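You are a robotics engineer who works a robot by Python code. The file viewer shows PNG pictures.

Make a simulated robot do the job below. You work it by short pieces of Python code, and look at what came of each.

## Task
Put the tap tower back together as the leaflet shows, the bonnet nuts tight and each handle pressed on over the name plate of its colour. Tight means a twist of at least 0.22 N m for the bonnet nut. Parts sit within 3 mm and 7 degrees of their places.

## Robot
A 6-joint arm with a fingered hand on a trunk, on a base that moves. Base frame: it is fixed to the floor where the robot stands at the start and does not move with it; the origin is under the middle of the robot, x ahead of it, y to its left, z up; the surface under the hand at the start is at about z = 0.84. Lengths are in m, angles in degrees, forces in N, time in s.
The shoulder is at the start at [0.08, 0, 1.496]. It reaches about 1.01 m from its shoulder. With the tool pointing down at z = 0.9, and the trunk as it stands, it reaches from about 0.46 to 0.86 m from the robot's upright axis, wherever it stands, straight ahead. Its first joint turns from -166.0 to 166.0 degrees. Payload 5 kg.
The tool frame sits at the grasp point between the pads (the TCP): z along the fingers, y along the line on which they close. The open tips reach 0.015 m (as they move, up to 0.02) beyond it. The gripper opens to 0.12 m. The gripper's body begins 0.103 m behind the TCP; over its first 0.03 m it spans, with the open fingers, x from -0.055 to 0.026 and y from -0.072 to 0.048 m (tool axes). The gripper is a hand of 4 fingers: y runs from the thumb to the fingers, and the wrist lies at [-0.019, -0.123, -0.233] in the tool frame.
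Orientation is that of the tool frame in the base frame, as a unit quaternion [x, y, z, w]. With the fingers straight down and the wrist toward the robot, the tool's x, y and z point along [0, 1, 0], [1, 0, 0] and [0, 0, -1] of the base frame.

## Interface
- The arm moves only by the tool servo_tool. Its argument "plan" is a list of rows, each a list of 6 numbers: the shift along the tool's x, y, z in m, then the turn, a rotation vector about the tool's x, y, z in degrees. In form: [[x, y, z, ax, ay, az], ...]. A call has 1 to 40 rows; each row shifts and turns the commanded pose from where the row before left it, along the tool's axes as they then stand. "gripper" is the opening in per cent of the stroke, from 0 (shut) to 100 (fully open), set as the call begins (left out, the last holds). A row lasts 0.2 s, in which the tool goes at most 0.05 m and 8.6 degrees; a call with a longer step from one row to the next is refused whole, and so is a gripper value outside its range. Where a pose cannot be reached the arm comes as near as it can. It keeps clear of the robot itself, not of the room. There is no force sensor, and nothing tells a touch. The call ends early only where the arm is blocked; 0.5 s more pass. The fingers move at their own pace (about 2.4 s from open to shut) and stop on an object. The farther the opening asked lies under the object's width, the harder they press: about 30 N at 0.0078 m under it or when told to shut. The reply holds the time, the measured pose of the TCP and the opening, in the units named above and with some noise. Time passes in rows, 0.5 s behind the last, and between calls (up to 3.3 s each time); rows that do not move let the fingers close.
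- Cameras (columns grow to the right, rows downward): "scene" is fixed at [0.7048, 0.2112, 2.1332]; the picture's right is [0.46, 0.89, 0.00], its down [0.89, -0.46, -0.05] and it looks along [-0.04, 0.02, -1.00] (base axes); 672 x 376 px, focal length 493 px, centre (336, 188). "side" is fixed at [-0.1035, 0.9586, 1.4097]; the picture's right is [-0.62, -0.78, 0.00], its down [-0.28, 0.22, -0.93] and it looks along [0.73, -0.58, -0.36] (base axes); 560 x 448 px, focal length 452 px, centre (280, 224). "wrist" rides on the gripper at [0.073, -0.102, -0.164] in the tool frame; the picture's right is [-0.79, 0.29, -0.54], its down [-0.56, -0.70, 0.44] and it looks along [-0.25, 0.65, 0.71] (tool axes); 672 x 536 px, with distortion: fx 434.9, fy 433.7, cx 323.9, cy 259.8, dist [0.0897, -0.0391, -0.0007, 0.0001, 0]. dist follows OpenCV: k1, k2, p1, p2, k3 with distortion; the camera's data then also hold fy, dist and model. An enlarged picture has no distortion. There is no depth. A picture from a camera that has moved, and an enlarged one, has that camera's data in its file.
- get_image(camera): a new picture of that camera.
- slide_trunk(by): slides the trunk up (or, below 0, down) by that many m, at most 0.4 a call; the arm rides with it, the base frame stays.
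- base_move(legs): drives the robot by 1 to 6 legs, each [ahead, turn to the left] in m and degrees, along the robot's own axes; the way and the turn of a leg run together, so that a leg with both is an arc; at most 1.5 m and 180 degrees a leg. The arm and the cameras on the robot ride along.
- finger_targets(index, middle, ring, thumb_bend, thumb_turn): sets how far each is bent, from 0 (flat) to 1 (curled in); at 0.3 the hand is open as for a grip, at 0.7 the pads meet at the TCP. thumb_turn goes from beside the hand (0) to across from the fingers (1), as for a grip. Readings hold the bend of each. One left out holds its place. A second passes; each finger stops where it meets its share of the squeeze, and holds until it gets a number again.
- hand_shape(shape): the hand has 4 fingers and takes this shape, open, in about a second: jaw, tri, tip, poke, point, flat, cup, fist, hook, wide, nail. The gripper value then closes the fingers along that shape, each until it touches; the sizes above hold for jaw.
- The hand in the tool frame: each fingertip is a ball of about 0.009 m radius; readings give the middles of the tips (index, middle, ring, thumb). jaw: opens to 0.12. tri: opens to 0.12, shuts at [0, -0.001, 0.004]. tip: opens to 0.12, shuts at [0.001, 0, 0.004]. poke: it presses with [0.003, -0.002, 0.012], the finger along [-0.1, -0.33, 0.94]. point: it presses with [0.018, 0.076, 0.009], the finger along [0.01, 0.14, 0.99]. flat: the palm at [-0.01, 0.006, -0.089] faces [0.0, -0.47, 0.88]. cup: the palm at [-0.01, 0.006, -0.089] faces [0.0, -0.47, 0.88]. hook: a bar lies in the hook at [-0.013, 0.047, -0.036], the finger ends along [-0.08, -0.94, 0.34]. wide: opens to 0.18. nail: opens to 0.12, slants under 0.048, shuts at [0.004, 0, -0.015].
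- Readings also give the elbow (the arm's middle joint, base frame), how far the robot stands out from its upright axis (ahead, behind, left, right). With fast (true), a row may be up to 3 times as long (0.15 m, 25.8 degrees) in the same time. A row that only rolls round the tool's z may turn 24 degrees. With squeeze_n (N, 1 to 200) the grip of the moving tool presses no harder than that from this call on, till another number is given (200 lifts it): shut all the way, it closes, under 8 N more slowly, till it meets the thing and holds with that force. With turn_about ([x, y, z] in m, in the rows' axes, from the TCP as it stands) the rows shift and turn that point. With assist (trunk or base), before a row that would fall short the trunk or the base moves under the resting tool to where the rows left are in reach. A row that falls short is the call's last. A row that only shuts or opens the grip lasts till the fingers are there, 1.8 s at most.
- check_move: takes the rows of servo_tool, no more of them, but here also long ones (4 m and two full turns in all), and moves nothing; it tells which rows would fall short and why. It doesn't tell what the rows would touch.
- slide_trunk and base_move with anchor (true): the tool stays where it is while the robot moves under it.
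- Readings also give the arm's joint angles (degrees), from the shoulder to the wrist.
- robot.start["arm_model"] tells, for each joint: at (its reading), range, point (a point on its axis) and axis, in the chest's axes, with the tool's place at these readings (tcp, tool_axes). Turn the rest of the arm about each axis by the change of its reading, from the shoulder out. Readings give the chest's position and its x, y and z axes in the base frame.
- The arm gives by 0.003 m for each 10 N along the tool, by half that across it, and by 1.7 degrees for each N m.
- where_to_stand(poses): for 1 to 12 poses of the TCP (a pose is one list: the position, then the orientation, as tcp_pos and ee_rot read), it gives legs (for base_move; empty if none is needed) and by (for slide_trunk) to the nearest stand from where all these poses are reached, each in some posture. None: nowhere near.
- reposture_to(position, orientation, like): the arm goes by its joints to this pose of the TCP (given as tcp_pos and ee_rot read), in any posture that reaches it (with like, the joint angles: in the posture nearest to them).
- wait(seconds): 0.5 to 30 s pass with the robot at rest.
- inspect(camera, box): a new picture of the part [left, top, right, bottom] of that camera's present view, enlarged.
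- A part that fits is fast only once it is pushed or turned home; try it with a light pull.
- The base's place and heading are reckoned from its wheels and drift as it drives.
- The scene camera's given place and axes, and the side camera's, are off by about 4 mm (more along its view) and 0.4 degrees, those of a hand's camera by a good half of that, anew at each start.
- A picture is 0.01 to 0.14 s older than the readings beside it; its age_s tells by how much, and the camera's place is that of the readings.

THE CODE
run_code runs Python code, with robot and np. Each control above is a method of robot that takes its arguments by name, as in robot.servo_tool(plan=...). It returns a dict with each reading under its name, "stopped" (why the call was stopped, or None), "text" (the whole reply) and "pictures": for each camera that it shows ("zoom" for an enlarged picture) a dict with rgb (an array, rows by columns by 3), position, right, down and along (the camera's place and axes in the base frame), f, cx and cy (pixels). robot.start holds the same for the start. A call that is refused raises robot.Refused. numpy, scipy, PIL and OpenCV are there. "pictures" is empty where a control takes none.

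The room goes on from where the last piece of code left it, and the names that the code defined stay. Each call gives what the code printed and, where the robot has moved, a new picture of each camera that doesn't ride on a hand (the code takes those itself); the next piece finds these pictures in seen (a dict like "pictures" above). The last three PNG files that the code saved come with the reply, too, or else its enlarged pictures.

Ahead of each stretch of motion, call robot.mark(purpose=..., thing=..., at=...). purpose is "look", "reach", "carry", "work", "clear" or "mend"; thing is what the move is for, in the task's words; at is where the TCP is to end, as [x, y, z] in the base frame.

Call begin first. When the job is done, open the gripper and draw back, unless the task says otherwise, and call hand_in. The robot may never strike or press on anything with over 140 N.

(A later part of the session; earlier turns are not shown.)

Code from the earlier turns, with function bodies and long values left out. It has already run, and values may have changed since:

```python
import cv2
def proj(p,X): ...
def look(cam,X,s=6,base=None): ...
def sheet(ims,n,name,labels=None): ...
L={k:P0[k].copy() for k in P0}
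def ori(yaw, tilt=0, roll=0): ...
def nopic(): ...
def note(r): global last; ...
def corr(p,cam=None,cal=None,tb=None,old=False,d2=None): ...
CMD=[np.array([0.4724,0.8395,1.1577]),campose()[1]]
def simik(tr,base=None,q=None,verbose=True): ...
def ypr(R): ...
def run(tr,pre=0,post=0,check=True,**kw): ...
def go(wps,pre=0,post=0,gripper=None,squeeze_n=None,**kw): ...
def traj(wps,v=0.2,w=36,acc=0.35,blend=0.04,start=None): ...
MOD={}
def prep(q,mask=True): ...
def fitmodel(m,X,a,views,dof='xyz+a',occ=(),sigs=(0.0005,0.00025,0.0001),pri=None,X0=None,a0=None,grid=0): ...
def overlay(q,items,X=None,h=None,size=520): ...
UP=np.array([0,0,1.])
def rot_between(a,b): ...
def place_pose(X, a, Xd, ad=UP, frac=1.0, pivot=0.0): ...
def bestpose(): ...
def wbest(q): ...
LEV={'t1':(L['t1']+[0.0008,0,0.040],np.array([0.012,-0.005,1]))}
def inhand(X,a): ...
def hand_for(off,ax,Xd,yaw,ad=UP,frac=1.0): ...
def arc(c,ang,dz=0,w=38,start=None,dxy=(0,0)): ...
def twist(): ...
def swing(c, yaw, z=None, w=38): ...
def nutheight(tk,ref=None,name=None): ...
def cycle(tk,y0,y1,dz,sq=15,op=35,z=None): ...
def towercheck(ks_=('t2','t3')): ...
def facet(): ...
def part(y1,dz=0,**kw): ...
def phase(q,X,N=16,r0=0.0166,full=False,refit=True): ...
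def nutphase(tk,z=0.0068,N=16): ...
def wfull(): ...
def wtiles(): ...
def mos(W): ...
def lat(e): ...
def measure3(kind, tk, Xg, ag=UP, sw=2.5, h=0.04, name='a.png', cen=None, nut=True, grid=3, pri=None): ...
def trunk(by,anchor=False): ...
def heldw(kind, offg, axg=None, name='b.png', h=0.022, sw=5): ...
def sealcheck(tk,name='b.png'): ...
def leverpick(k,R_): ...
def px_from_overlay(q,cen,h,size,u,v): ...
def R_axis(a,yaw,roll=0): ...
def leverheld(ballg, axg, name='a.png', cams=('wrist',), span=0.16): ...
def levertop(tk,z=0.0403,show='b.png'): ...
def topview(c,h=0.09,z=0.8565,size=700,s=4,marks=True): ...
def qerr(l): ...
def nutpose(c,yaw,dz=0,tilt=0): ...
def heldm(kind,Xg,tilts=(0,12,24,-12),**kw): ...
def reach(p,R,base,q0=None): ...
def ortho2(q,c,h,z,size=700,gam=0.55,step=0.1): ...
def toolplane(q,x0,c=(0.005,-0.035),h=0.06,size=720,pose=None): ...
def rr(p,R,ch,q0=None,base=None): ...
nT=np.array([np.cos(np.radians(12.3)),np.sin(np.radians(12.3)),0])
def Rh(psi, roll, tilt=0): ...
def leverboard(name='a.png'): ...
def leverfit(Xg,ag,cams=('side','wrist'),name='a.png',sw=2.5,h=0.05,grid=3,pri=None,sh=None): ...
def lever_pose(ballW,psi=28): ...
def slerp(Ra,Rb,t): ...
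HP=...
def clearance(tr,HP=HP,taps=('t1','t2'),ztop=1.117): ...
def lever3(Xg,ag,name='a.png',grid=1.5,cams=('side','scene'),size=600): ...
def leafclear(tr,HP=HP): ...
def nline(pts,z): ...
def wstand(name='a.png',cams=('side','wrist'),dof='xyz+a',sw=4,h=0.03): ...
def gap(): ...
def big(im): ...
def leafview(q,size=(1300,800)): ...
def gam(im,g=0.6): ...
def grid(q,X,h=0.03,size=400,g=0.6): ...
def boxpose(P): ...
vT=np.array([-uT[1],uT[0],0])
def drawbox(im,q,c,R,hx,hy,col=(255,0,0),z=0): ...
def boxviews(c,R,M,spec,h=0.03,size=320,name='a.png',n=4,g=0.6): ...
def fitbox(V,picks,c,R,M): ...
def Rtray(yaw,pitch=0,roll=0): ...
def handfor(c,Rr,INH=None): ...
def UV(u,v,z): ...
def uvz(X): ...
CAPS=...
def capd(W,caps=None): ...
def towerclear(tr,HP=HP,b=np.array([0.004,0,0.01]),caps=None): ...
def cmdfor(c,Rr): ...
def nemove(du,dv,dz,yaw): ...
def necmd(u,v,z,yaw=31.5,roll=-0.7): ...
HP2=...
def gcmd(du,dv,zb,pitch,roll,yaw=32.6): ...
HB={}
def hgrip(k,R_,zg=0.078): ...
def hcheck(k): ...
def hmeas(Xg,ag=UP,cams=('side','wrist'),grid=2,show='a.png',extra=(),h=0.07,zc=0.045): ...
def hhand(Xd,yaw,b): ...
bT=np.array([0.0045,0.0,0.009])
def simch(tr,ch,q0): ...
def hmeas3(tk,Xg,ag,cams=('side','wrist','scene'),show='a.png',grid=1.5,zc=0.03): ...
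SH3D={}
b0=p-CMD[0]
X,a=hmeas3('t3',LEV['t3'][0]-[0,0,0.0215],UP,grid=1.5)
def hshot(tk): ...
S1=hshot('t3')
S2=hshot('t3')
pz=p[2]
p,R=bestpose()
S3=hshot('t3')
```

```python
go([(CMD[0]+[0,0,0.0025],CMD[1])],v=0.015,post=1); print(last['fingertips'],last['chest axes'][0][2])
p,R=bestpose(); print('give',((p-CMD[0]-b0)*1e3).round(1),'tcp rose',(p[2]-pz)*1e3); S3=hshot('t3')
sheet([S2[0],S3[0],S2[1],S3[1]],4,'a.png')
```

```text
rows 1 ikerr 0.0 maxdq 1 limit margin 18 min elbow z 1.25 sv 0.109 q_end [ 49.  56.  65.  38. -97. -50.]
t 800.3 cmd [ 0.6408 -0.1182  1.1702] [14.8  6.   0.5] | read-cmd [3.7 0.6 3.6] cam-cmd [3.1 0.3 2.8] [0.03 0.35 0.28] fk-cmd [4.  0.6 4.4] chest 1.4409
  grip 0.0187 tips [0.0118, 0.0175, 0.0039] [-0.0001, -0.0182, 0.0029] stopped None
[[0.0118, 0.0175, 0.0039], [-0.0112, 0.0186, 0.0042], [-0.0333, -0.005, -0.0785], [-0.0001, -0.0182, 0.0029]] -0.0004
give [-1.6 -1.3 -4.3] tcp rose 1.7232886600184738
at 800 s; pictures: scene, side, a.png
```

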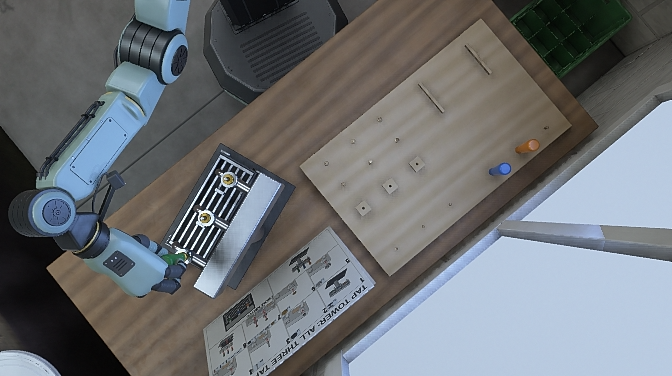

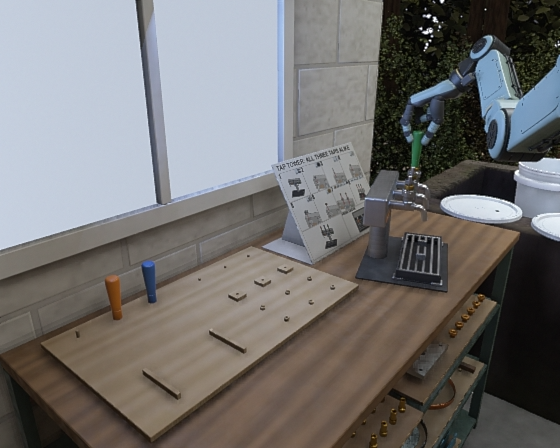

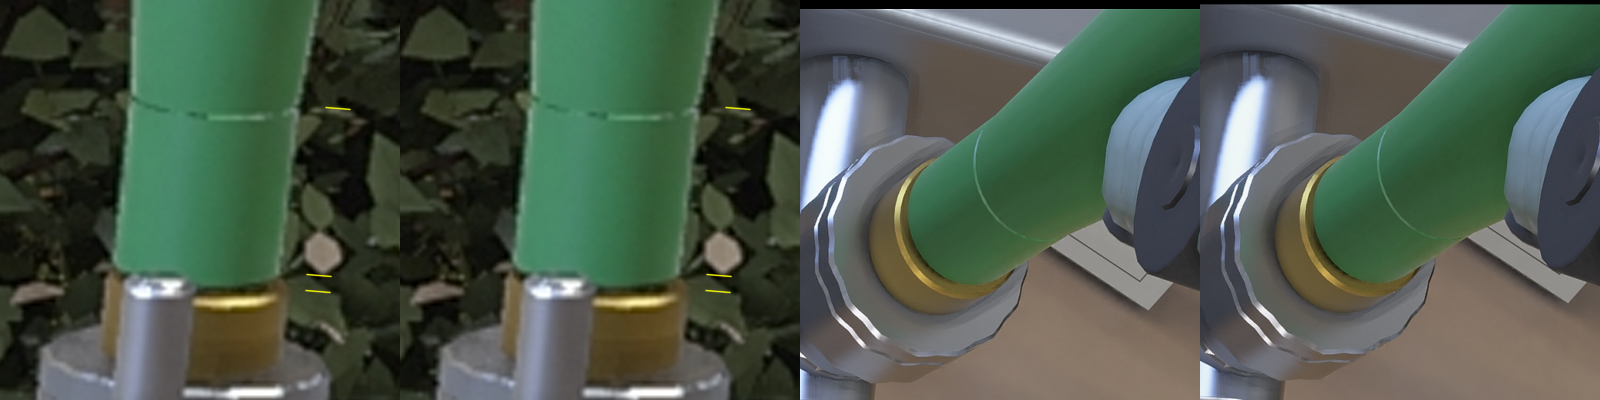

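```python
ch=last['chest position'][2]
for t in (5,8,11): print(t,rr(np.r_[L['hB'][:2],0.938],ori(20,t,0),ch),rr(np.r_[L['hO'][:2],0.938],ori(25,t,0),ch),[rr(np.r_[L['t2'][:2],1.208],ori(y_,t-2,0),ch) for y_ in (-10,5)])
for c_ in (1.48,1.52): print(c_,[rr(np.r_[L['t1'][:2],1.208],ori(y_,6,0),c_) for y_ in (-20,-5,10)])
for uu in (0.0952,): CAPS.append((UV(uu,0.045,1.10),UV(uu,0.045,1.182),0.0146))
PINH=np.array([0,0.0025,0.004])
def hgrip(k,R_,zg=0.078): return HB[k][0]+[0,0,zg]-R_@PINH
RH_=ori(20,7,0); bH=np.array([0.003,0.0006,0.009]); Pg=hgrip('hB',RH_)-bH
wps=[(CMD[0]+[0,0,0.05],CMD[1]),(np.array([0.70,0.15,1.215]),ori(17,8,0)),(Pg+[-0.035,-0.05,0.12],RH_),(Pg+[0,0,0.05],RH_),(Pg,RH_,0.06)]
tr=traj(wps,v=0.22,w=30,blend=[0.012,0.12,0.05,0.02,0]); simik(tr); print(towerclear(tr,HP2)); print(leafclear(tr,HP2)); print([round(float((0.991-((p_+bH+HP@R_.T)@nT)).min())*1e3) for p_,R_ in tr]); nopic()
```

```text
5 ([-20, 47, 45, 0, -50, 1], 0.081, 1.19) ([-26, 53, 32, -2, -43, 3], 0.05, 1.23) [([42, 44, 101, 21, -109, -18], 0.176, 1.18), ([45, 47, 95, 31, -110, -30], 0.165, 1.19)]
8 ([-20, 44, 49, 0, -48, 1], 0.091, 1.17) ([-26, 49, 38, -2, -43, 3], 0.065, 1.21) [([43, 43, 103, 22, -106, -18], 0.178, 1.17), ([46, 45, 97, 33, -108, -30], 0.167, 1.18)]
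11 ([-20, 42, 52, -1, -45, 1], 0.1, 1.16) ([-26, 47, 42, -2, -41, 3], 0.076, 1.19) [([44, 41, 105, 24, -104, -18], 0.178, 1.16), ([47, 44, 98, 35, -106, -30], 0.168, 1.17)]
1.48 [([37, 29, 123, 12, -110, -8], 0.167, 1.14), ([41, 31, 120, 25, -111, -18], 0.176, 1.15), ([44, 34, 114, 36, -113, -28], 0.184, 1.16)]
1.52 [([37, 24, 122, 11, -104, -9], 0.169, 1.16), ([41, 26, 118, 24, -106, -20], 0.177, 1.17), ([44, 29, 112, 35, -109, -32], 0.182, 1.18)]
rows 27 ikerr 0.1 maxdq 9 limit margin 10 min elbow z 1.13 sv 0.090 q_end [-20.  44.  48.  -1. -48.   1.]
[1, 20, 39, 50, 76, 112, 135, 147, 147, 146, 150, 163, 185, 199, 219, 245, 274, 307, 341, 372, 395, 407, 411, 412, 411, 410, 409]
[257, 268, 270, 254, 239, 223, 208, 192, 174, 156, 145, 146, 150, 161, 182, 207, 235, 266, 298, 322, 335, 343, 346, 346, 346, 346, 346]
[328, 328, 319, 301, 283, 265, 248, 230, 214, 197, 182, 167, 153, 138, 124, 109, 95, 80, 65, 47, 29, 17, 14, 13, 13, 13, 13]
at 800 s; pictures: n.png
```

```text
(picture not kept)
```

```python
RH_=ori(20,8,0); Pg=hgrip('hB',RH_)-bH
wps=[(CMD[0]+[0,0,0.05],CMD[1]),(np.array([0.70,0.15,1.215]),ori(17,8,0)),(Pg+[-0.035,-0.05,0.12],RH_),(Pg+[-0.002,0,0.05],RH_,0.12),(Pg,RH_,0.06)]
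tr=traj(wps,v=0.22,w=30,blend=[0.012,0.12,0.05,0.02,0])
robot.mark(purpose='clear',thing='green handle',at=(wps[0][0]+bT).round(4).tolist())
run([],post=1,gripper=40,squeeze_n=22); assert last['grip_width']>0.038
robot.mark(purpose='reach',thing='blue handle',at=(Pg+bH).round(4).tolist())
run(tr,post=1)
def hcheck(k):
    p,R=bestpose(); X=HB[k][0]; e=R.T@(X+[0,0,0.078]-p)-PINH; print('handle - pinch (tool)',(e*1e3).round(1),'bias',((p-CMD[0])*1e3).round(1))
    Vh=[prep(wbest(look('wrist',X+[0,0,0.055],s=2.5)),False),prep(corr(look('side',X+[0,0,0.055],s=6)),False)]
    Xw,a,s=fitmodel(MOD['h'],X,UP,Vh[:1],'xy',grid=2); print('wrist fit',(R.T@(Xw-X)*1e3).round(1),round(s,2))
    sheet([overlay(q,[(MOD['h'],X,UP)],X+[0,0,0.06],0.07,520) for q in Vh],2,'a.png'); return e
e=hcheck('hB'); print(last['fingertips'])
Xs=LEV['t3'][0]-[0,0,0.0213]; X3,a3=hmeas(Xs,cams=('side','scene'),show='b.png',grid=1.5)
```

```text
t 801.9 cmd [ 0.6408 -0.1182  1.1702] [14.8  6.   0.5] | read-cmd [ 5.1 -0.2  9. ] cam-cmd [5.4 0.9 9. ] [-0.16  0.02  0.2 ] fk-cmd [5.1 0.2 8.7] chest 1.441
  grip 0.0496 tips [0.0108, 0.0328, 0.0037] [0.0002, -0.0347, 0.0037] stopped None
rows 28 ikerr 0.0 maxdq 7 limit margin 11 min elbow z 1.13 sv 0.093 q_end [-20.  43.  49.  -1. -47.   1.]
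t 807.9 cmd [0.8014 0.6213 0.9299] [20.  8. -0.] | read-cmd [3.8 1.6 8.6] cam-cmd [4.4 2.  7.8] [ 0.26  0.14 -0.11] fk-cmd [4.2 1.1 9.3] chest 1.441
  grip 0.0495 tips [0.0108, 0.0328, 0.0037] [-0.0001, -0.0335, 0.0032] stopped None
handle - pinch (tool) [-0.5 -1.3 -0.5] bias [4.1 1.5 8.6]
wrist fit [ 0.6 -1.5 -0.2] 0.8
[[0.0108, 0.0328, 0.0037], [-0.0109, 0.0331, 0.0039], [-0.0329, -0.0086, -0.066], [-0.0001, -0.0335, 0.0032]]
handle [ 0.6464 -0.118   1.0954] d [0.1 0.5 0.4] axis [-0.002 -0.003  1.   ] tilt 0.2 tool [-0.6421 -0.3752 -0.2138] [ 0.003  0.135 -0.991] score 1.84
at 808 s; pictures: scene, side, a.png, b.png
```

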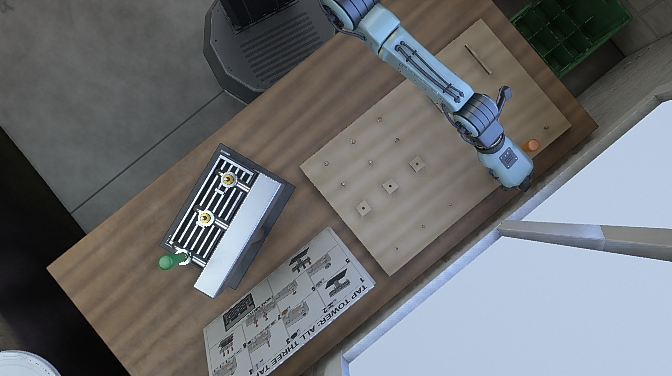

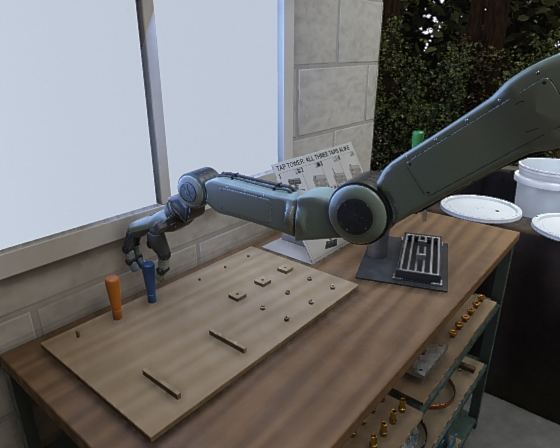

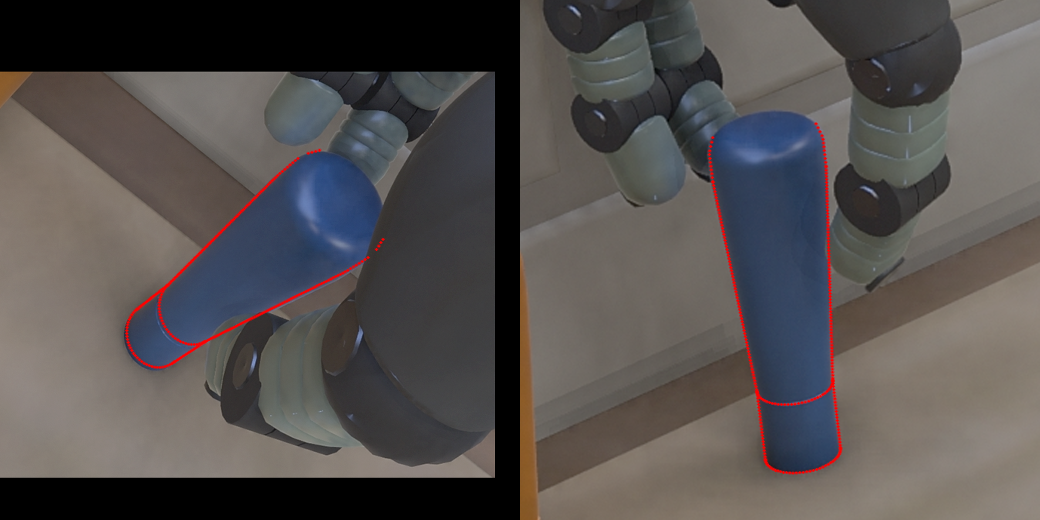

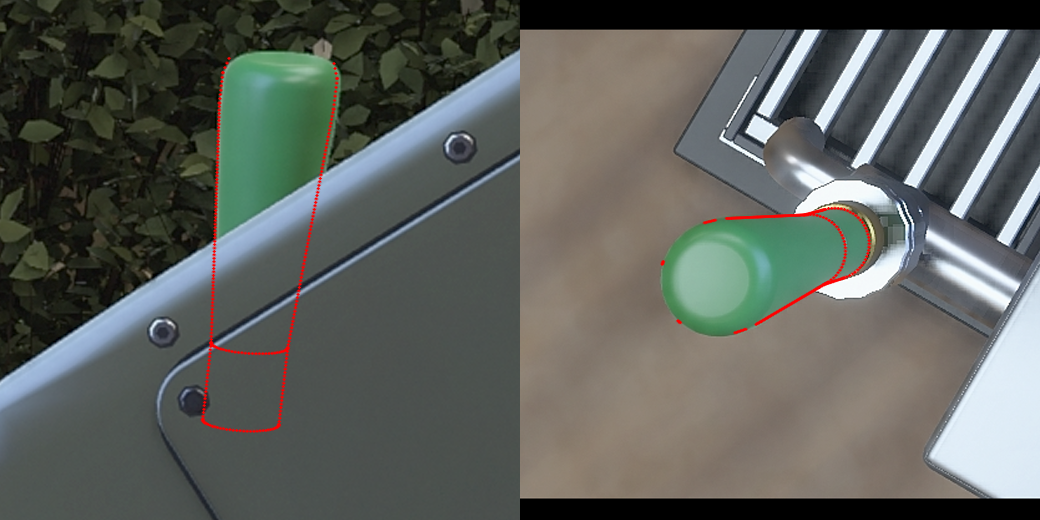

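```python
run([],post=2,gripper=0,squeeze_n=22); print(last['fingertips'],last['grip_width']); assert 0.018<last['grip_width']<0.032
X,a=hmeas(HB['hB'][0],show='b.png'); HI=inhand(X,a)
# the green one settled at about 6 degrees in the grip; aim between
ax=HI[1]*0.5+0.5*np.array([0,0.108,-0.994]); HI=(HI[0]*0.5+0.5*np.array([0,-0.0075,0.0788]),ax/np.linalg.norm(ax))
hv=hhand(LEV['t2'][0]+[0,0,0.009],0,bT)
wps=[(CMD[0]+[0,0,0.04],CMD[1],0.08),hhand(np.array([0.735,0.45,1.07]),16,bT),hhand(np.array([0.69,0.2,1.14]),8,bT),hhand(np.array([0.622,-0.005,1.143]),0,bT),hv]
tr=traj(wps,v=0.2,w=30,acc=0.3,blend=[0.012,0.1,0.1,0.02,0]); em,mx,mg,_=simik(tr); print(towerclear(tr,HP2)); print([round(capd(np.array([p_+bT+R_@HI[0]]))*1e3-10) for p_,R_ in tr]); print(leafclear(tr,np.vstack([HP2,HI[0]]))); print([round(float((0.991-((p_+bH+HP@R_.T)@nT)).min())*1e3) for p_,R_ in tr])
```

```text
t 809.8 cmd [0.8014 0.6213 0.9299] [20.  8. -0.] | read-cmd [3.7 1.7 9. ] cam-cmd [4.3 2.1 8.1] [ 0.26  0.11 -0.11] fk-cmd [4.2 1.1 9.9] chest 1.441
  grip 0.0258 tips [0.0108, 0.0157, 0.0057] [0.0, -0.0273, 0.0032] stopped None
[[0.0108, 0.0157, 0.0057], [-0.0109, 0.0193, 0.0045], [-0.0329, -0.0086, -0.066], [0.0, -0.0273, 0.0032]] 0.0258
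handle [0.8058 0.6231 0.8578] d [-1.4  0.1  0.5] axis [-0.028 -0.006  1.   ] tilt 1.7 tool [-0.0003 -0.0109  0.0805] [ 0.008  0.11  -0.994] score 1.59
rows 25 ikerr 0.1 maxdq 8 limit margin 7 min elbow z 1.14 sv 0.096 q_end [  45.   43.  100.   30. -106.  -26.]
[408, 409, 409, 397, 375, 349, 326, 306, 286, 267, 249, 232, 216, 193, 174, 161, 153, 151, 134, 118, 112, 86, 68, 59, 55]
[524, 520, 515, 498, 470, 439, 408, 379, 349, 315, 281, 247, 213, 181, 151, 124, 101, 83, 70, 64, 65, 46, 19, 3, -2]
[346, 346, 345, 335, 320, 300, 281, 263, 245, 228, 210, 194, 183, 174, 168, 172, 184, 199, 215, 232, 250, 267, 281, 289, 292]
[13, 13, 14, 22, 36, 52, 68, 84, 101, 117, 132, 147, 162, 176, 191, 206, 223, 241, 260, 279, 299, 319, 338, 352, 357]
at 810 s; pictures: scene, side, b.png
```

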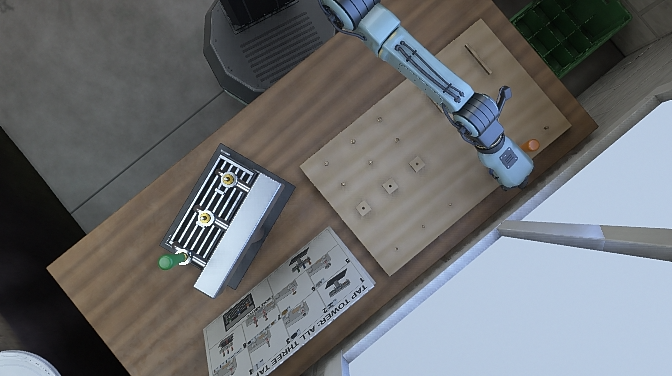

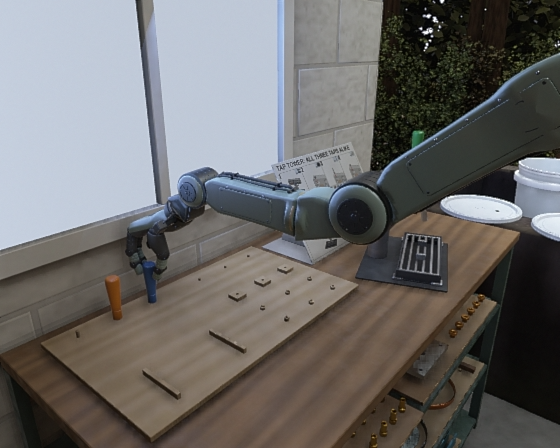

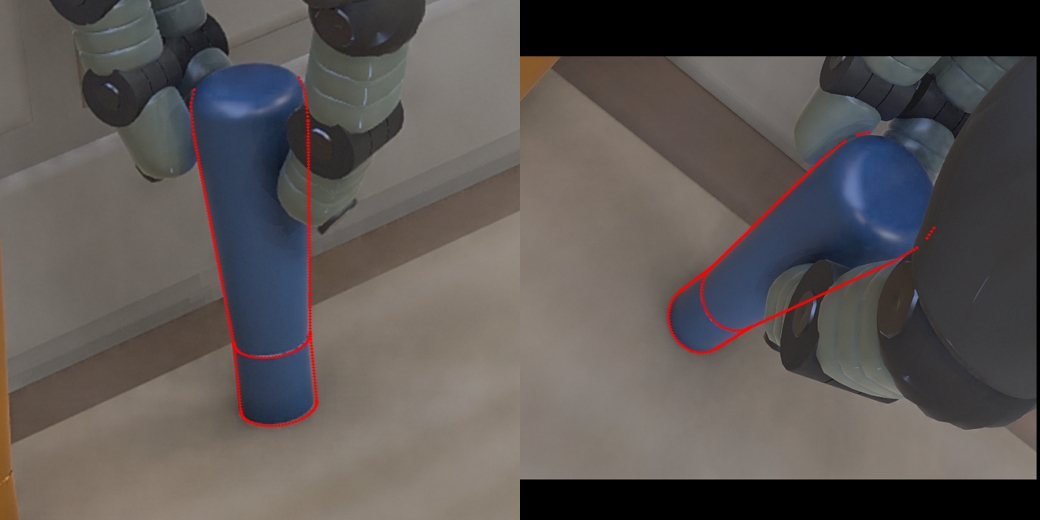

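```python
robot.mark(purpose='carry',thing='blue handle',at=(L['t2']+[0,0,0.125]).round(4).tolist())
HI=inhand(X,a)
go([(CMD[0]+[0,0,0.04],CMD[1]),(CMD[0]+[-0.02,-0.03,0.06],CMD[1])],v=0.07,blend=0.012,post=1); print(last['fingertips'],last['grip_width'])
p,R=bestpose(); X,a=hmeas(p+R@HI[0],R@HI[1],grid=3)
```

```text
rows 7 ikerr 0.0 maxdq 4 limit margin 49 min elbow z 1.14 sv 0.096 q_end [-18.  38.  69.   1. -62.  -2.]
t 811.6 cmd [0.7814 0.5913 0.9899] [20.  8. -0.] | read-cmd [1.  1.  8.8] cam-cmd [1.9 2.1 9.3] [ 0.34 -0.04  0.37] fk-cmd [1.9 0.9 9.4] chest 1.441
  grip 0.0207 tips [0.0119, 0.0152, 0.0036] [-0.0003, -0.0232, 0.0029] stopped None
[[0.0119, 0.0152, 0.0036], [-0.0118, 0.0177, 0.0043], [-0.0325, -0.0051, -0.0781], [-0.0003, -0.0232, 0.0029]] 0.0207
handle [0.7851 0.5943 0.9178] d [ 1.5  1.4 -0.1] axis [ 0.007 -0.045  0.999] tilt 2.6 tool [ 0.0004 -0.009   0.0808] [-0.04   0.133 -0.99 ] score 1.58
at 812 s; pictures: scene, side, a.png
```

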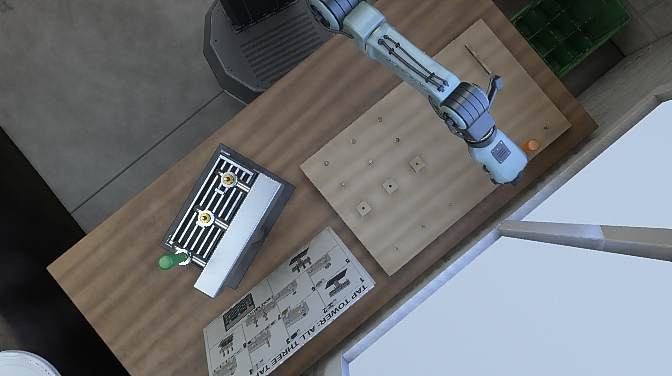

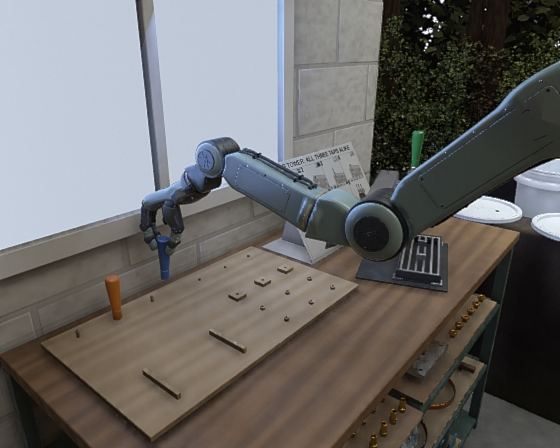

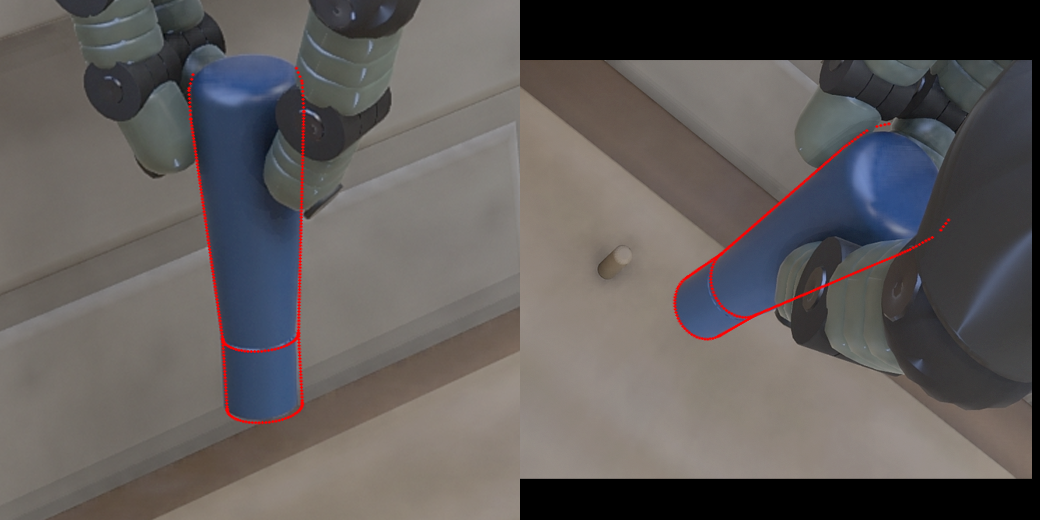

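```python
HI=inhand(X,a); ax=HI[1]*0.6+0.4*np.array([0,0.10,-0.995]); HI=(HI[0]+[0,0.0005,0],ax/np.linalg.norm(ax))
hv=hhand(LEV['t2'][0]+[0,0,0.008],3,bT)
wps=[hhand(np.array([0.735,0.42,1.07]),16,bT),hhand(np.array([0.69,0.2,1.14]),9,bT),hhand(np.array([0.622,-0.005,1.143]),3,bT),hv]
tr=traj(wps,v=0.2,w=30,acc=0.3,blend=[0.1,0.1,0.02,0]); em,mx,mg,_=simik(tr); assert mg>4 and min(towerclear(tr,HP2))>25
run(tr,post=1); print(last['fingertips']); assert last['grip_width']>0.015
p,R=bestpose(); X,a=hmeas(p+R@HI[0],R@HI[1],cams=('side','wrist'),grid=3,show=None); X,a=hmeas3('t2',X,a)
```

```text
rows 22 ikerr 0.1 maxdq 6 limit margin 7 min elbow z 1.13 sv 0.138 q_end [  46.   42.  100.   32. -106.  -29.]
rows 22 ikerr 0.1 maxdq 6 limit margin 7 min elbow z 1.13 sv 0.138 q_end [  46.   42.  100.   32. -106.  -29.]
t 816.6 cmd [ 0.5895 -0.0363  1.1965] [ 3.1  6.9 -1.4] | read-cmd [5.  0.7 7.2] cam-cmd [5.3 2.2 5.9] [-0.05  0.27  0.15] fk-cmd [4.3 0.5 8. ] chest 1.441
  grip 0.0218 tips [0.0113, 0.0139, 0.0038] [-0.0007, -0.0224, 0.0032] stopped None
[[0.0113, 0.0139, 0.0038], [-0.0118, 0.0177, 0.0043], [-0.0325, -0.0051, -0.0781], [-0.0007, -0.0224, 0.0032]]
handle [ 0.595  -0.0374  1.1237] d [-0.1 -0.6  1.2] axis [-0.036  0.015  0.999] tilt 2.2 tool [-0.0002 -0.0086  0.0796] [-0.008  0.08  -0.997] score 2.3
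side collar shift [0.68 0.22] 1.02; wrist collar shift [-0.94  0.51] 1.23; scene collar shift [ 0.35 -0.6 ] 1.61; 
handle - lever top [ 0.99 -0.44  7.61] axis [-0.031  0.013  0.999] tilt 1.9 tool [-0.0011 -0.0074  0.0795] [-0.011  0.085 -0.996] score 2.95 bias [4.8 1.1 7.1]
at 817 s; pictures: scene, side, a.png
```

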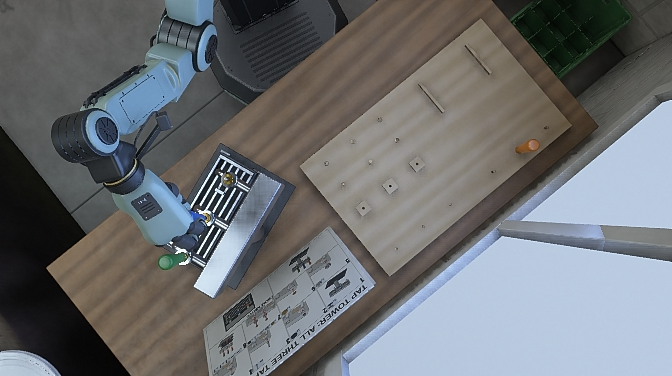

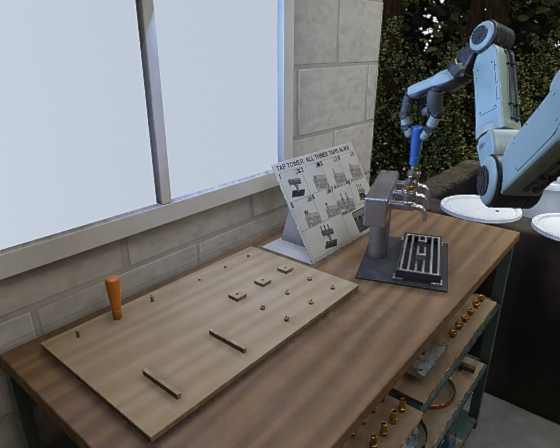

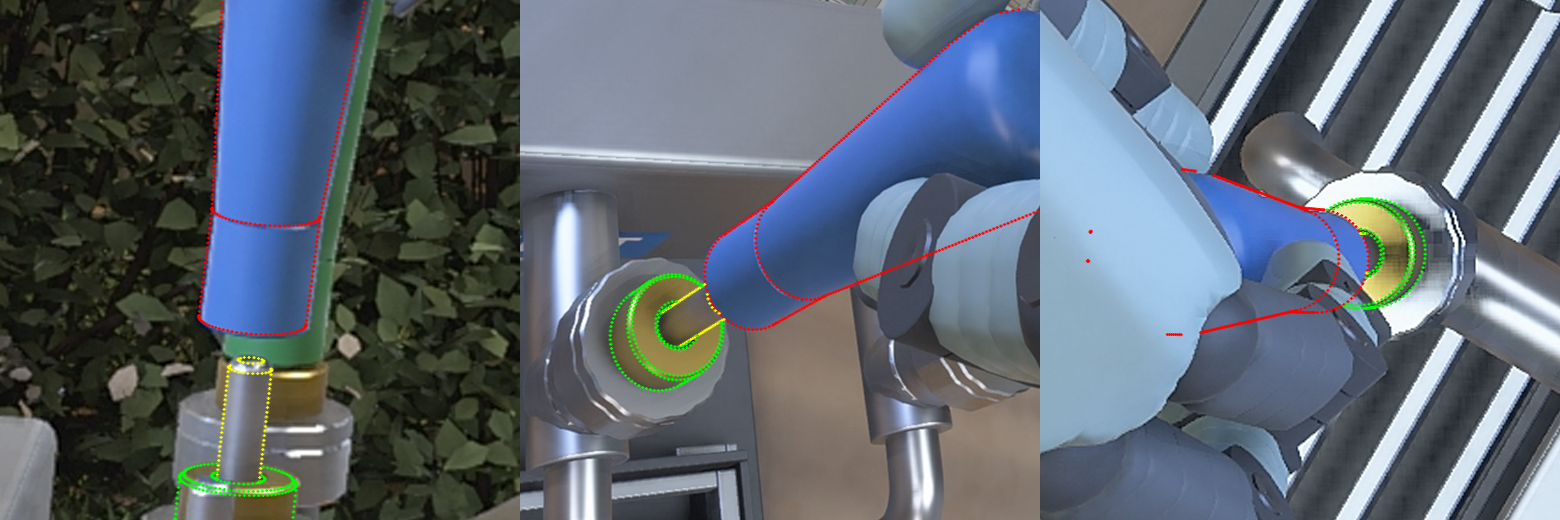

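```python
X=X-0.0005*vT; HI=inhand(X,a); b0=p-CMD[0]
G=place_pose(X,a,LEV['t2'][0]+[0,0,0.002]); print(G[0]-CMD[0],ypr(G[1]))
robot.mark(purpose='work',thing='blue handle',at=(G[0]+b0-[0,0,0.023]).round(4).tolist())
go([G,(G[0]+[0,0,-0.017],G[1])],v=0.015,w=5,blend=0.002,post=1); print(last['fingertips'],last['chest axes'][0][2])
p,R=bestpose(); print('give',((p-CMD[0]-b0)*1e3).round(1)); X,a=hmeas3('t2',p+R@HI[0],R@HI[1],grid=2.25)
```

```text
[ 0.0017 -0.0002 -0.0054] [ 2.9971  5.1499 -0.5655]
rows 11 ikerr 0.1 maxdq 1 limit margin 8 min elbow z 1.16 sv 0.169 q_end [  45.   41.   98.   31. -105.  -30.]
t 819.0 cmd [ 0.5911 -0.0365  1.1741] [ 3.   5.1 -0.6] | read-cmd [4.9 0.1 7.5] cam-cmd [4.7 0.4 8. ] [ 0.03 -0.1   0.13] fk-cmd [ 4.9 -0.1  8.3] chest 1.441
  grip 0.0218 tips [0.0113, 0.0139, 0.0038] [-0.0007, -0.0224, 0.0032] stopped None
[[0.0113, 0.0139, 0.0038], [-0.0118, 0.0177, 0.0043], [-0.0325, -0.0051, -0.0781], [-0.0007, -0.0224, 0.0032]] -0.0001
give [ 0.  -0.9  0.8]
side collar shift [0.38 1.34] 0.9; wrist collar shift [-0.84  0.44] 1.16; scene collar shift [ 0.3 -0.6] 1.51; 
handle - lever top [  0.76  -0.34 -14.64] axis [-0.005 -0.004  1.   ] tilt 0.4 tool [-0.0009 -0.0073  0.0801] [-0.013  0.085 -0.996] score 3.13 bias [4.8 0.1 8. ]
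at 819 s; pictures: scene, side, a.png
```

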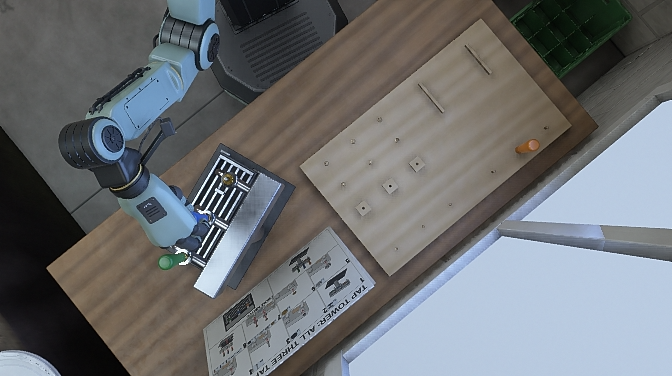

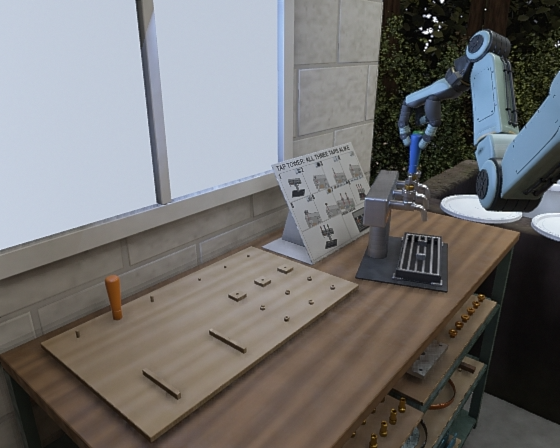

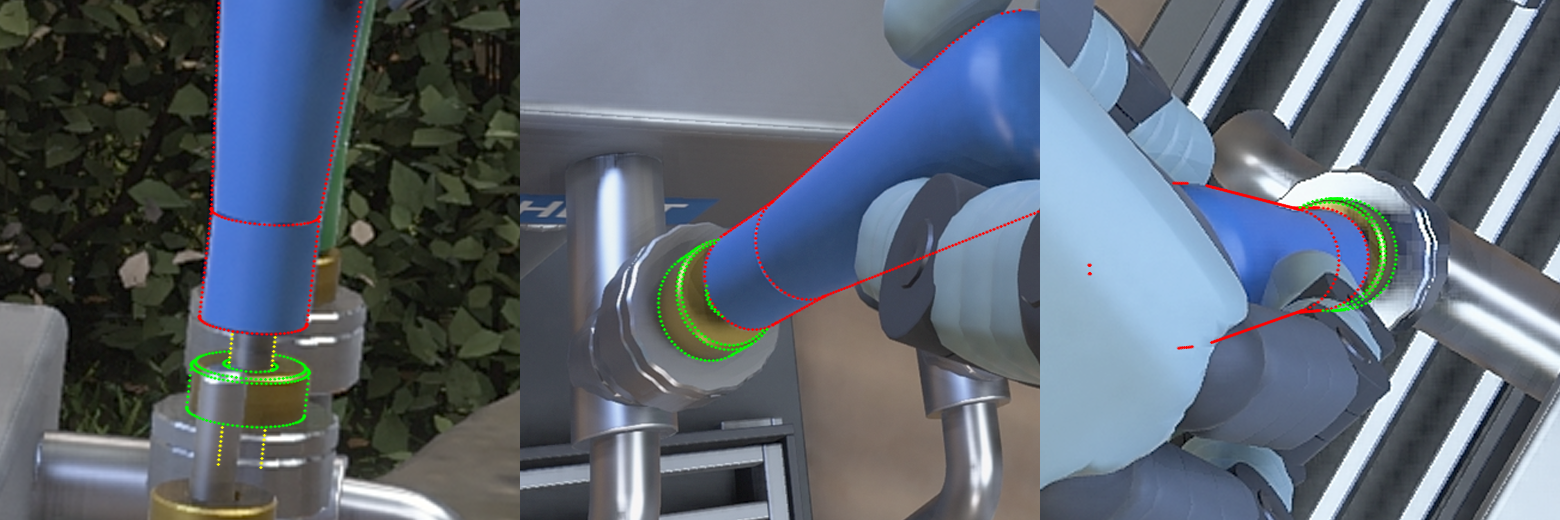

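```python
b0=p-CMD[0]
go([(CMD[0]+[0.0005,0,-0.017],CMD[1])],v=0.015,gripper=0,squeeze_n=30,post=2); print(last['fingertips'],last['chest axes'][0][2])
p,R=bestpose(); give=p-CMD[0]-b0; print('give',(give*1e3).round(1)); S2=hshot('t2'); pz=p[2]
X,a=hmeas3('t2',LEV['t2'][0]-[0,0,0.0213],UP,grid=1.5,show='b.png')
assert abs(X[2]-LEV['t2'][0][2]+0.0215)<0.0015 and give[2]>0.005
go([(CMD[0]+[-0.0005,0,give[2]+0.0058],CMD[1])],v=0.02,post=2); print(last['fingertips'],last['chest axes'][0][2])
p,R=bestpose(); print('give',((p-CMD[0]-b0)*1e3).round(1),'tcp rose',(p[2]-pz)*1e3); S3=hshot('t2')
sheet([S2[0],S3[0],S2[1],S3[1]],4,'a.png')
```

```text
rows 6 ikerr 0.0 maxdq 1 limit margin 10 min elbow z 1.15 sv 0.169 q_end [  45.   40.   98.   30. -104.  -31.]
t 820.7 cmd [ 0.5916 -0.0365  1.1571] [ 3.   5.1 -0.6] | read-cmd [ 4.7  0.7 18.3] cam-cmd [ 4.3  1.1 18.4] [-0.38 -0.47  0.02] fk-cmd [ 2.7  1.3 17.2] chest 1.4414
  grip 0.0189 tips [0.0138, 0.0131, 0.0036] [-0.0002, -0.0213, 0.0037] stopped None
[[0.0138, 0.0131, 0.0036], [-0.0106, 0.0175, 0.0037], [-0.0325, -0.0051, -0.0781], [-0.0002, -0.0213, 0.0037]] 0.0013
give [-1.1  0.9  9.9]
side collar shift [0.16 1.41] 0.96; wrist collar shift [ 0.15 -0.4 ] 1.07; scene collar shift [ 0.45 -0.36] 1.26; 
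handle - lever top [  0.6   -0.15 -22.88] axis [-0.002  0.005  1.   ] tilt 0.3 tool [-0.0012 -0.0076  0.0812] [-0.011  0.096 -0.995] score 2.93 bias [ 3.8  1.1 17.9]
rows 5 ikerr 0.0 maxdq 1 limit margin 10 min elbow z 1.16 sv 0.168 q_end [  45.   42.   97.   30. -105.  -31.]
t 823.0 cmd [ 0.5911 -0.0365  1.1728] [ 3.   5.1 -0.6] | read-cmd [4.  1.8 8.5] cam-cmd [4.4 2.5 8. ] [-0.17 -0.2   0.01] fk-cmd [3.3 1.2 7.8] chest 1.4407
  grip 0.0177 tips [0.0138, 0.0131, 0.0036] [-0.0002, -0.0213, 0.0037] stopped None
[[0.0138, 0.0131, 0.0036], [-0.0106, 0.0175, 0.0037], [-0.0325, -0.0051, -0.0781], [-0.0002, -0.0213, 0.0037]] -0.0002
give [-1.   1.6  0.1] tcp rose 5.860632512271202
at 823 s; pictures: scene, side, b.png, a.png
```

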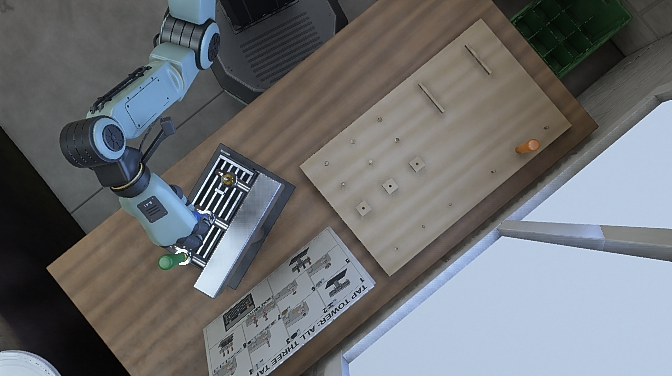

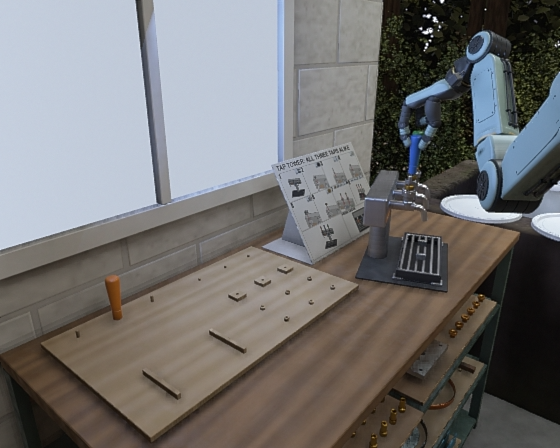

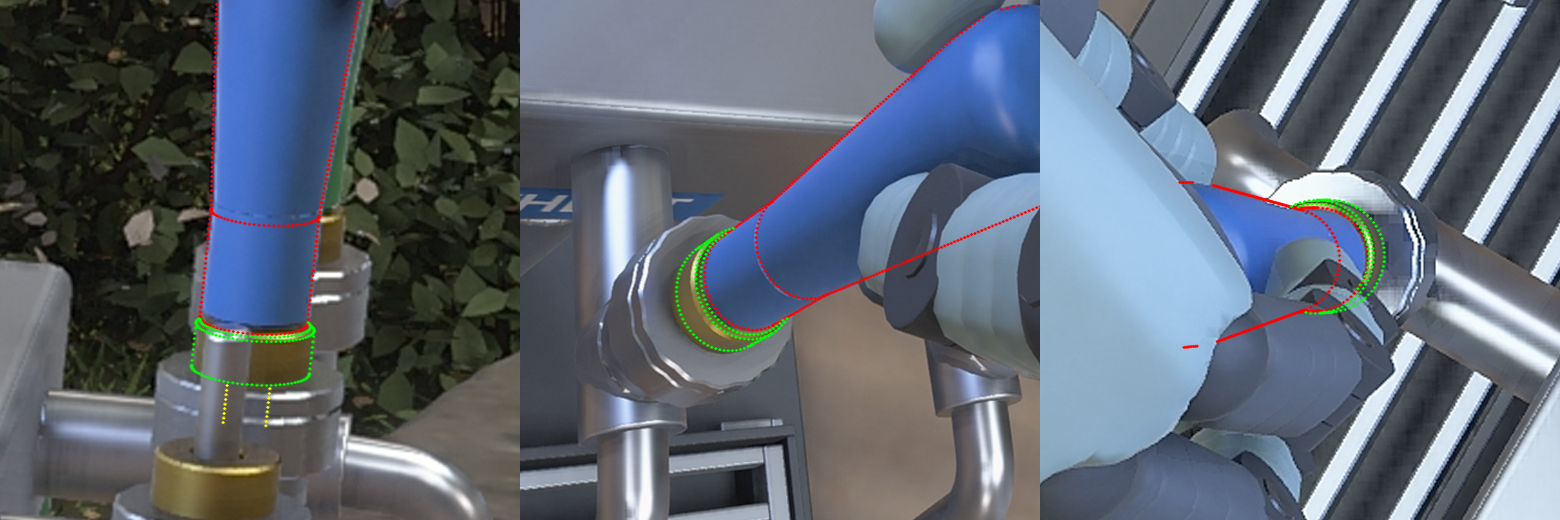

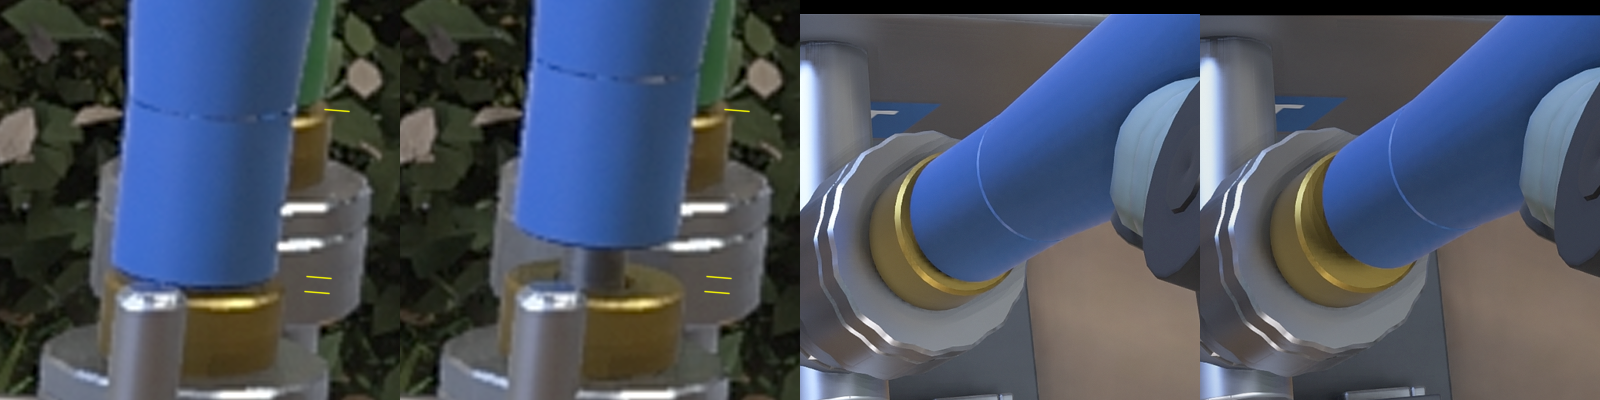

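```python
X,a=hmeas3('t2',LEV['t2'][0]-[0,0,0.0165],UP,grid=1.5,show=None); HI=inhand(X,a)
robot.mark(purpose='work',thing='blue handle',at=(p+[0,0,0.02]).round(4).tolist())
go([(CMD[0]+[0,0,0.021],CMD[1])],v=0.03,post=1); print(last['fingertips'])
p,R=bestpose(); X,a=hmeas3('t2',p+R@HI[0],R@HI[1],grid=2.25)
```

```text
side collar shift [-0.11  1.24] 0.88; wrist collar shift [-0.96 -0.11] 1.23; scene collar shift [-1.65 -0.27] 1.16; 
handle - lever top [  0.26   0.5  -15.81] axis [-0.018  0.007  1.   ] tilt 1.1 tool [-0.0014 -0.0071  0.0801] [-0.006  0.076 -0.997] score 2.96 bias [3.8 1.8 8. ]
rows 4 ikerr 0.0 maxdq 1 limit margin 8 min elbow z 1.16 sv 0.169 q_end [  45.   43.   98.   31. -107.  -29.]
t 824.3 cmd [ 0.5911 -0.0365  1.1938] [ 3.   5.1 -0.6] | read-cmd [3.2 3.1 7.7] cam-cmd [3.9 2.  6.7] [-0.1  -0.02  0.01] fk-cmd [3.4 1.1 7.1] chest 1.4407
  grip 0.0179 tips [0.0109, 0.014, 0.0037] [0.0015, -0.0215, 0.0024] stopped None
[[0.0109, 0.014, 0.0037], [-0.0106, 0.0175, 0.0037], [-0.0325, -0.0051, -0.0781], [0.0015, -0.0215, 0.0024]]
side collar shift [-0.27  1.39] 0.92; wrist collar shift [-1.28  0.73] 1.21; scene collar shift [ 0.51 -0.39] 1.41; 
handle - lever top [1.09 1.8  4.01] axis [-0.019 -0.009  1.   ] tilt 1.2 tool [-0.0006 -0.0058  0.0805] [-0.019  0.072 -0.997] score 3.31 bias [3.5 2.  7.2]
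at 824 s; pictures: scene, side, a.png
```

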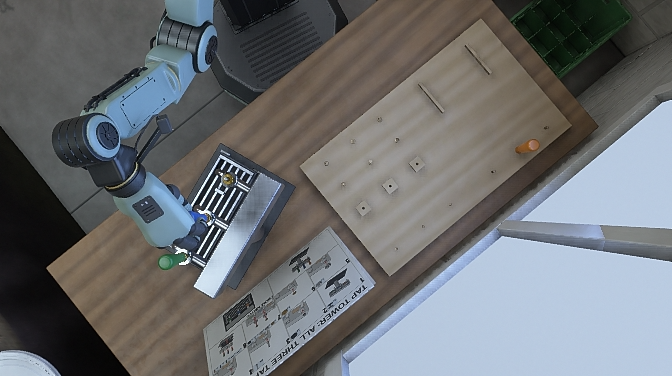

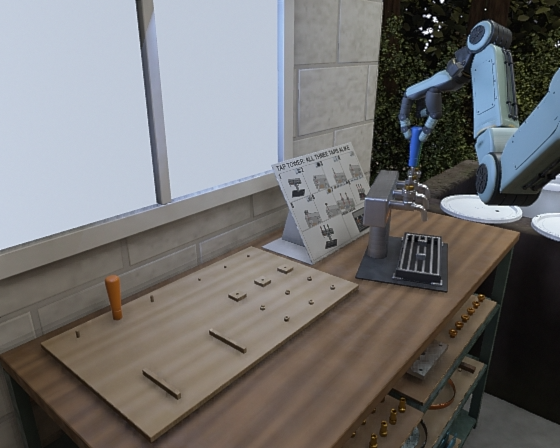

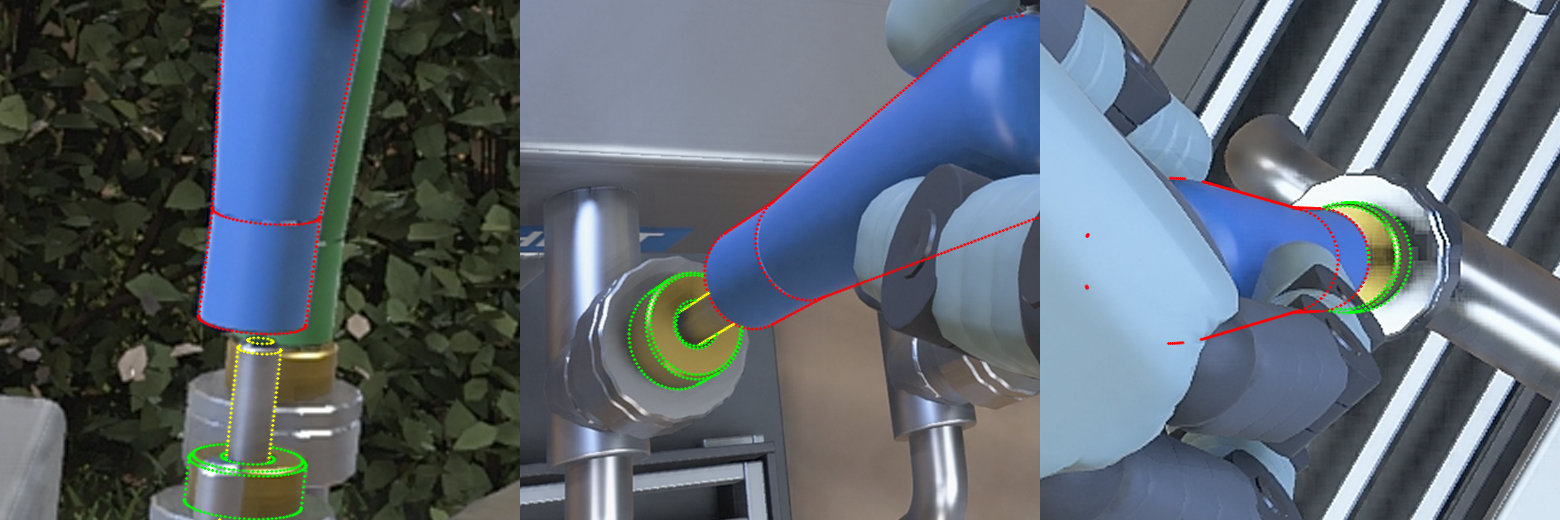

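```python
HI=inhand(X,a); b0=p-CMD[0]
G=place_pose(X,a,LEV['t2'][0]+[0.0002,0.0008,0.0015]); print(G[0]-CMD[0],ypr(G[1]))
robot.mark(purpose='work',thing='blue handle',at=(G[0]+b0-[0,0,0.023]).round(4).tolist())
go([G,(G[0]+[0,0,-0.0165],G[1])],v=0.015,w=5,blend=0.002,post=1); print(last['fingertips'],last['chest axes'][0][2])
p,R=bestpose(); give=p-CMD[0]-b0; print('give',(give*1e3).round(1)); X,a=hmeas3('t2',p+R@HI[0],R@HI[1],grid=2.25,show='b.png')
dep=LEV['t2'][0][2]-X[2]; assert 0.011<dep<0.018 and give[2]<0.003
b0=p-CMD[0]
go([(CMD[0]+[0.0005,0,-(0.0213-dep)-0.0115],CMD[1])],v=0.012,post=4); print(last['fingertips'],last['chest axes'][0][2])
p,R=bestpose(); give=p-CMD[0]-b0; print('give',(give*1e3).round(1)); S2=hshot('t2'); pz=p[2]; sheet(list(S2),2,'a.png')
```

```text
[ 0.0005 -0.0004 -0.0024] [ 3.0322  4.025  -1.0042]
rows 9 ikerr 0.1 maxdq 1 limit margin 7 min elbow z 1.16 sv 0.169 q_end [  45.   42.   98.   29. -106.  -30.]
t 826.6 cmd [ 0.5917 -0.0369  1.1749] [ 3.  4. -1.] | read-cmd [4.4 2.1 8.3] cam-cmd [5.3 0.8 8.6] [0.17 0.1  0.17] fk-cmd [3.9 1.8 8.1] chest 1.4407
  grip 0.0194 tips [0.0123, 0.0131, 0.0036] [0.0015, -0.0215, 0.0024] stopped None
[[0.0123, 0.0131, 0.0036], [-0.0106, 0.0171, 0.0043], [-0.0325, -0.0051, -0.0781], [0.0015, -0.0215, 0.0024]] -0.0001
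give [ 1.  -0.4  1.1]
side collar shift [-0.04  1.2 ] 0.91; wrist collar shift [-0.72 -0.42] 1.17; scene collar shift [ 0.48 -0.35] 1.41; 
handle - lever top [  0.48   0.32 -13.51] axis [-0.009  0.     1.   ] tilt 0.5 tool [-0.001  -0.0061  0.0802] [-0.013  0.06  -0.998] score 3.18 bias [4.5 1.6 8.3]
rows 9 ikerr 0.0 maxdq 1 limit margin 9 min elbow z 1.16 sv 0.168 q_end [  45.   40.   97.   29. -104.  -32.]
t 829.3 cmd [ 0.5922 -0.0369  1.1556] [ 3.  4. -1.] | read-cmd [ 3.2  2.8 19.4] cam-cmd [ 3.7  3.2 18.3] [-0.08 -0.44  0.04] fk-cmd [ 1.9  1.4 17.5] chest 1.4403
  grip 0.0187 tips [0.0102, 0.0131, 0.0036] [0.0014, -0.021, 0.003] stopped None
[[0.0102, 0.0131, 0.0036], [-0.0118, 0.0182, 0.0031], [-0.0325, -0.0051, -0.0781], [0.0014, -0.021, 0.003]] 0.0018
give [-1.7  0.8 10. ]
at 829 s; pictures: scene, side, b.png, a.png
```

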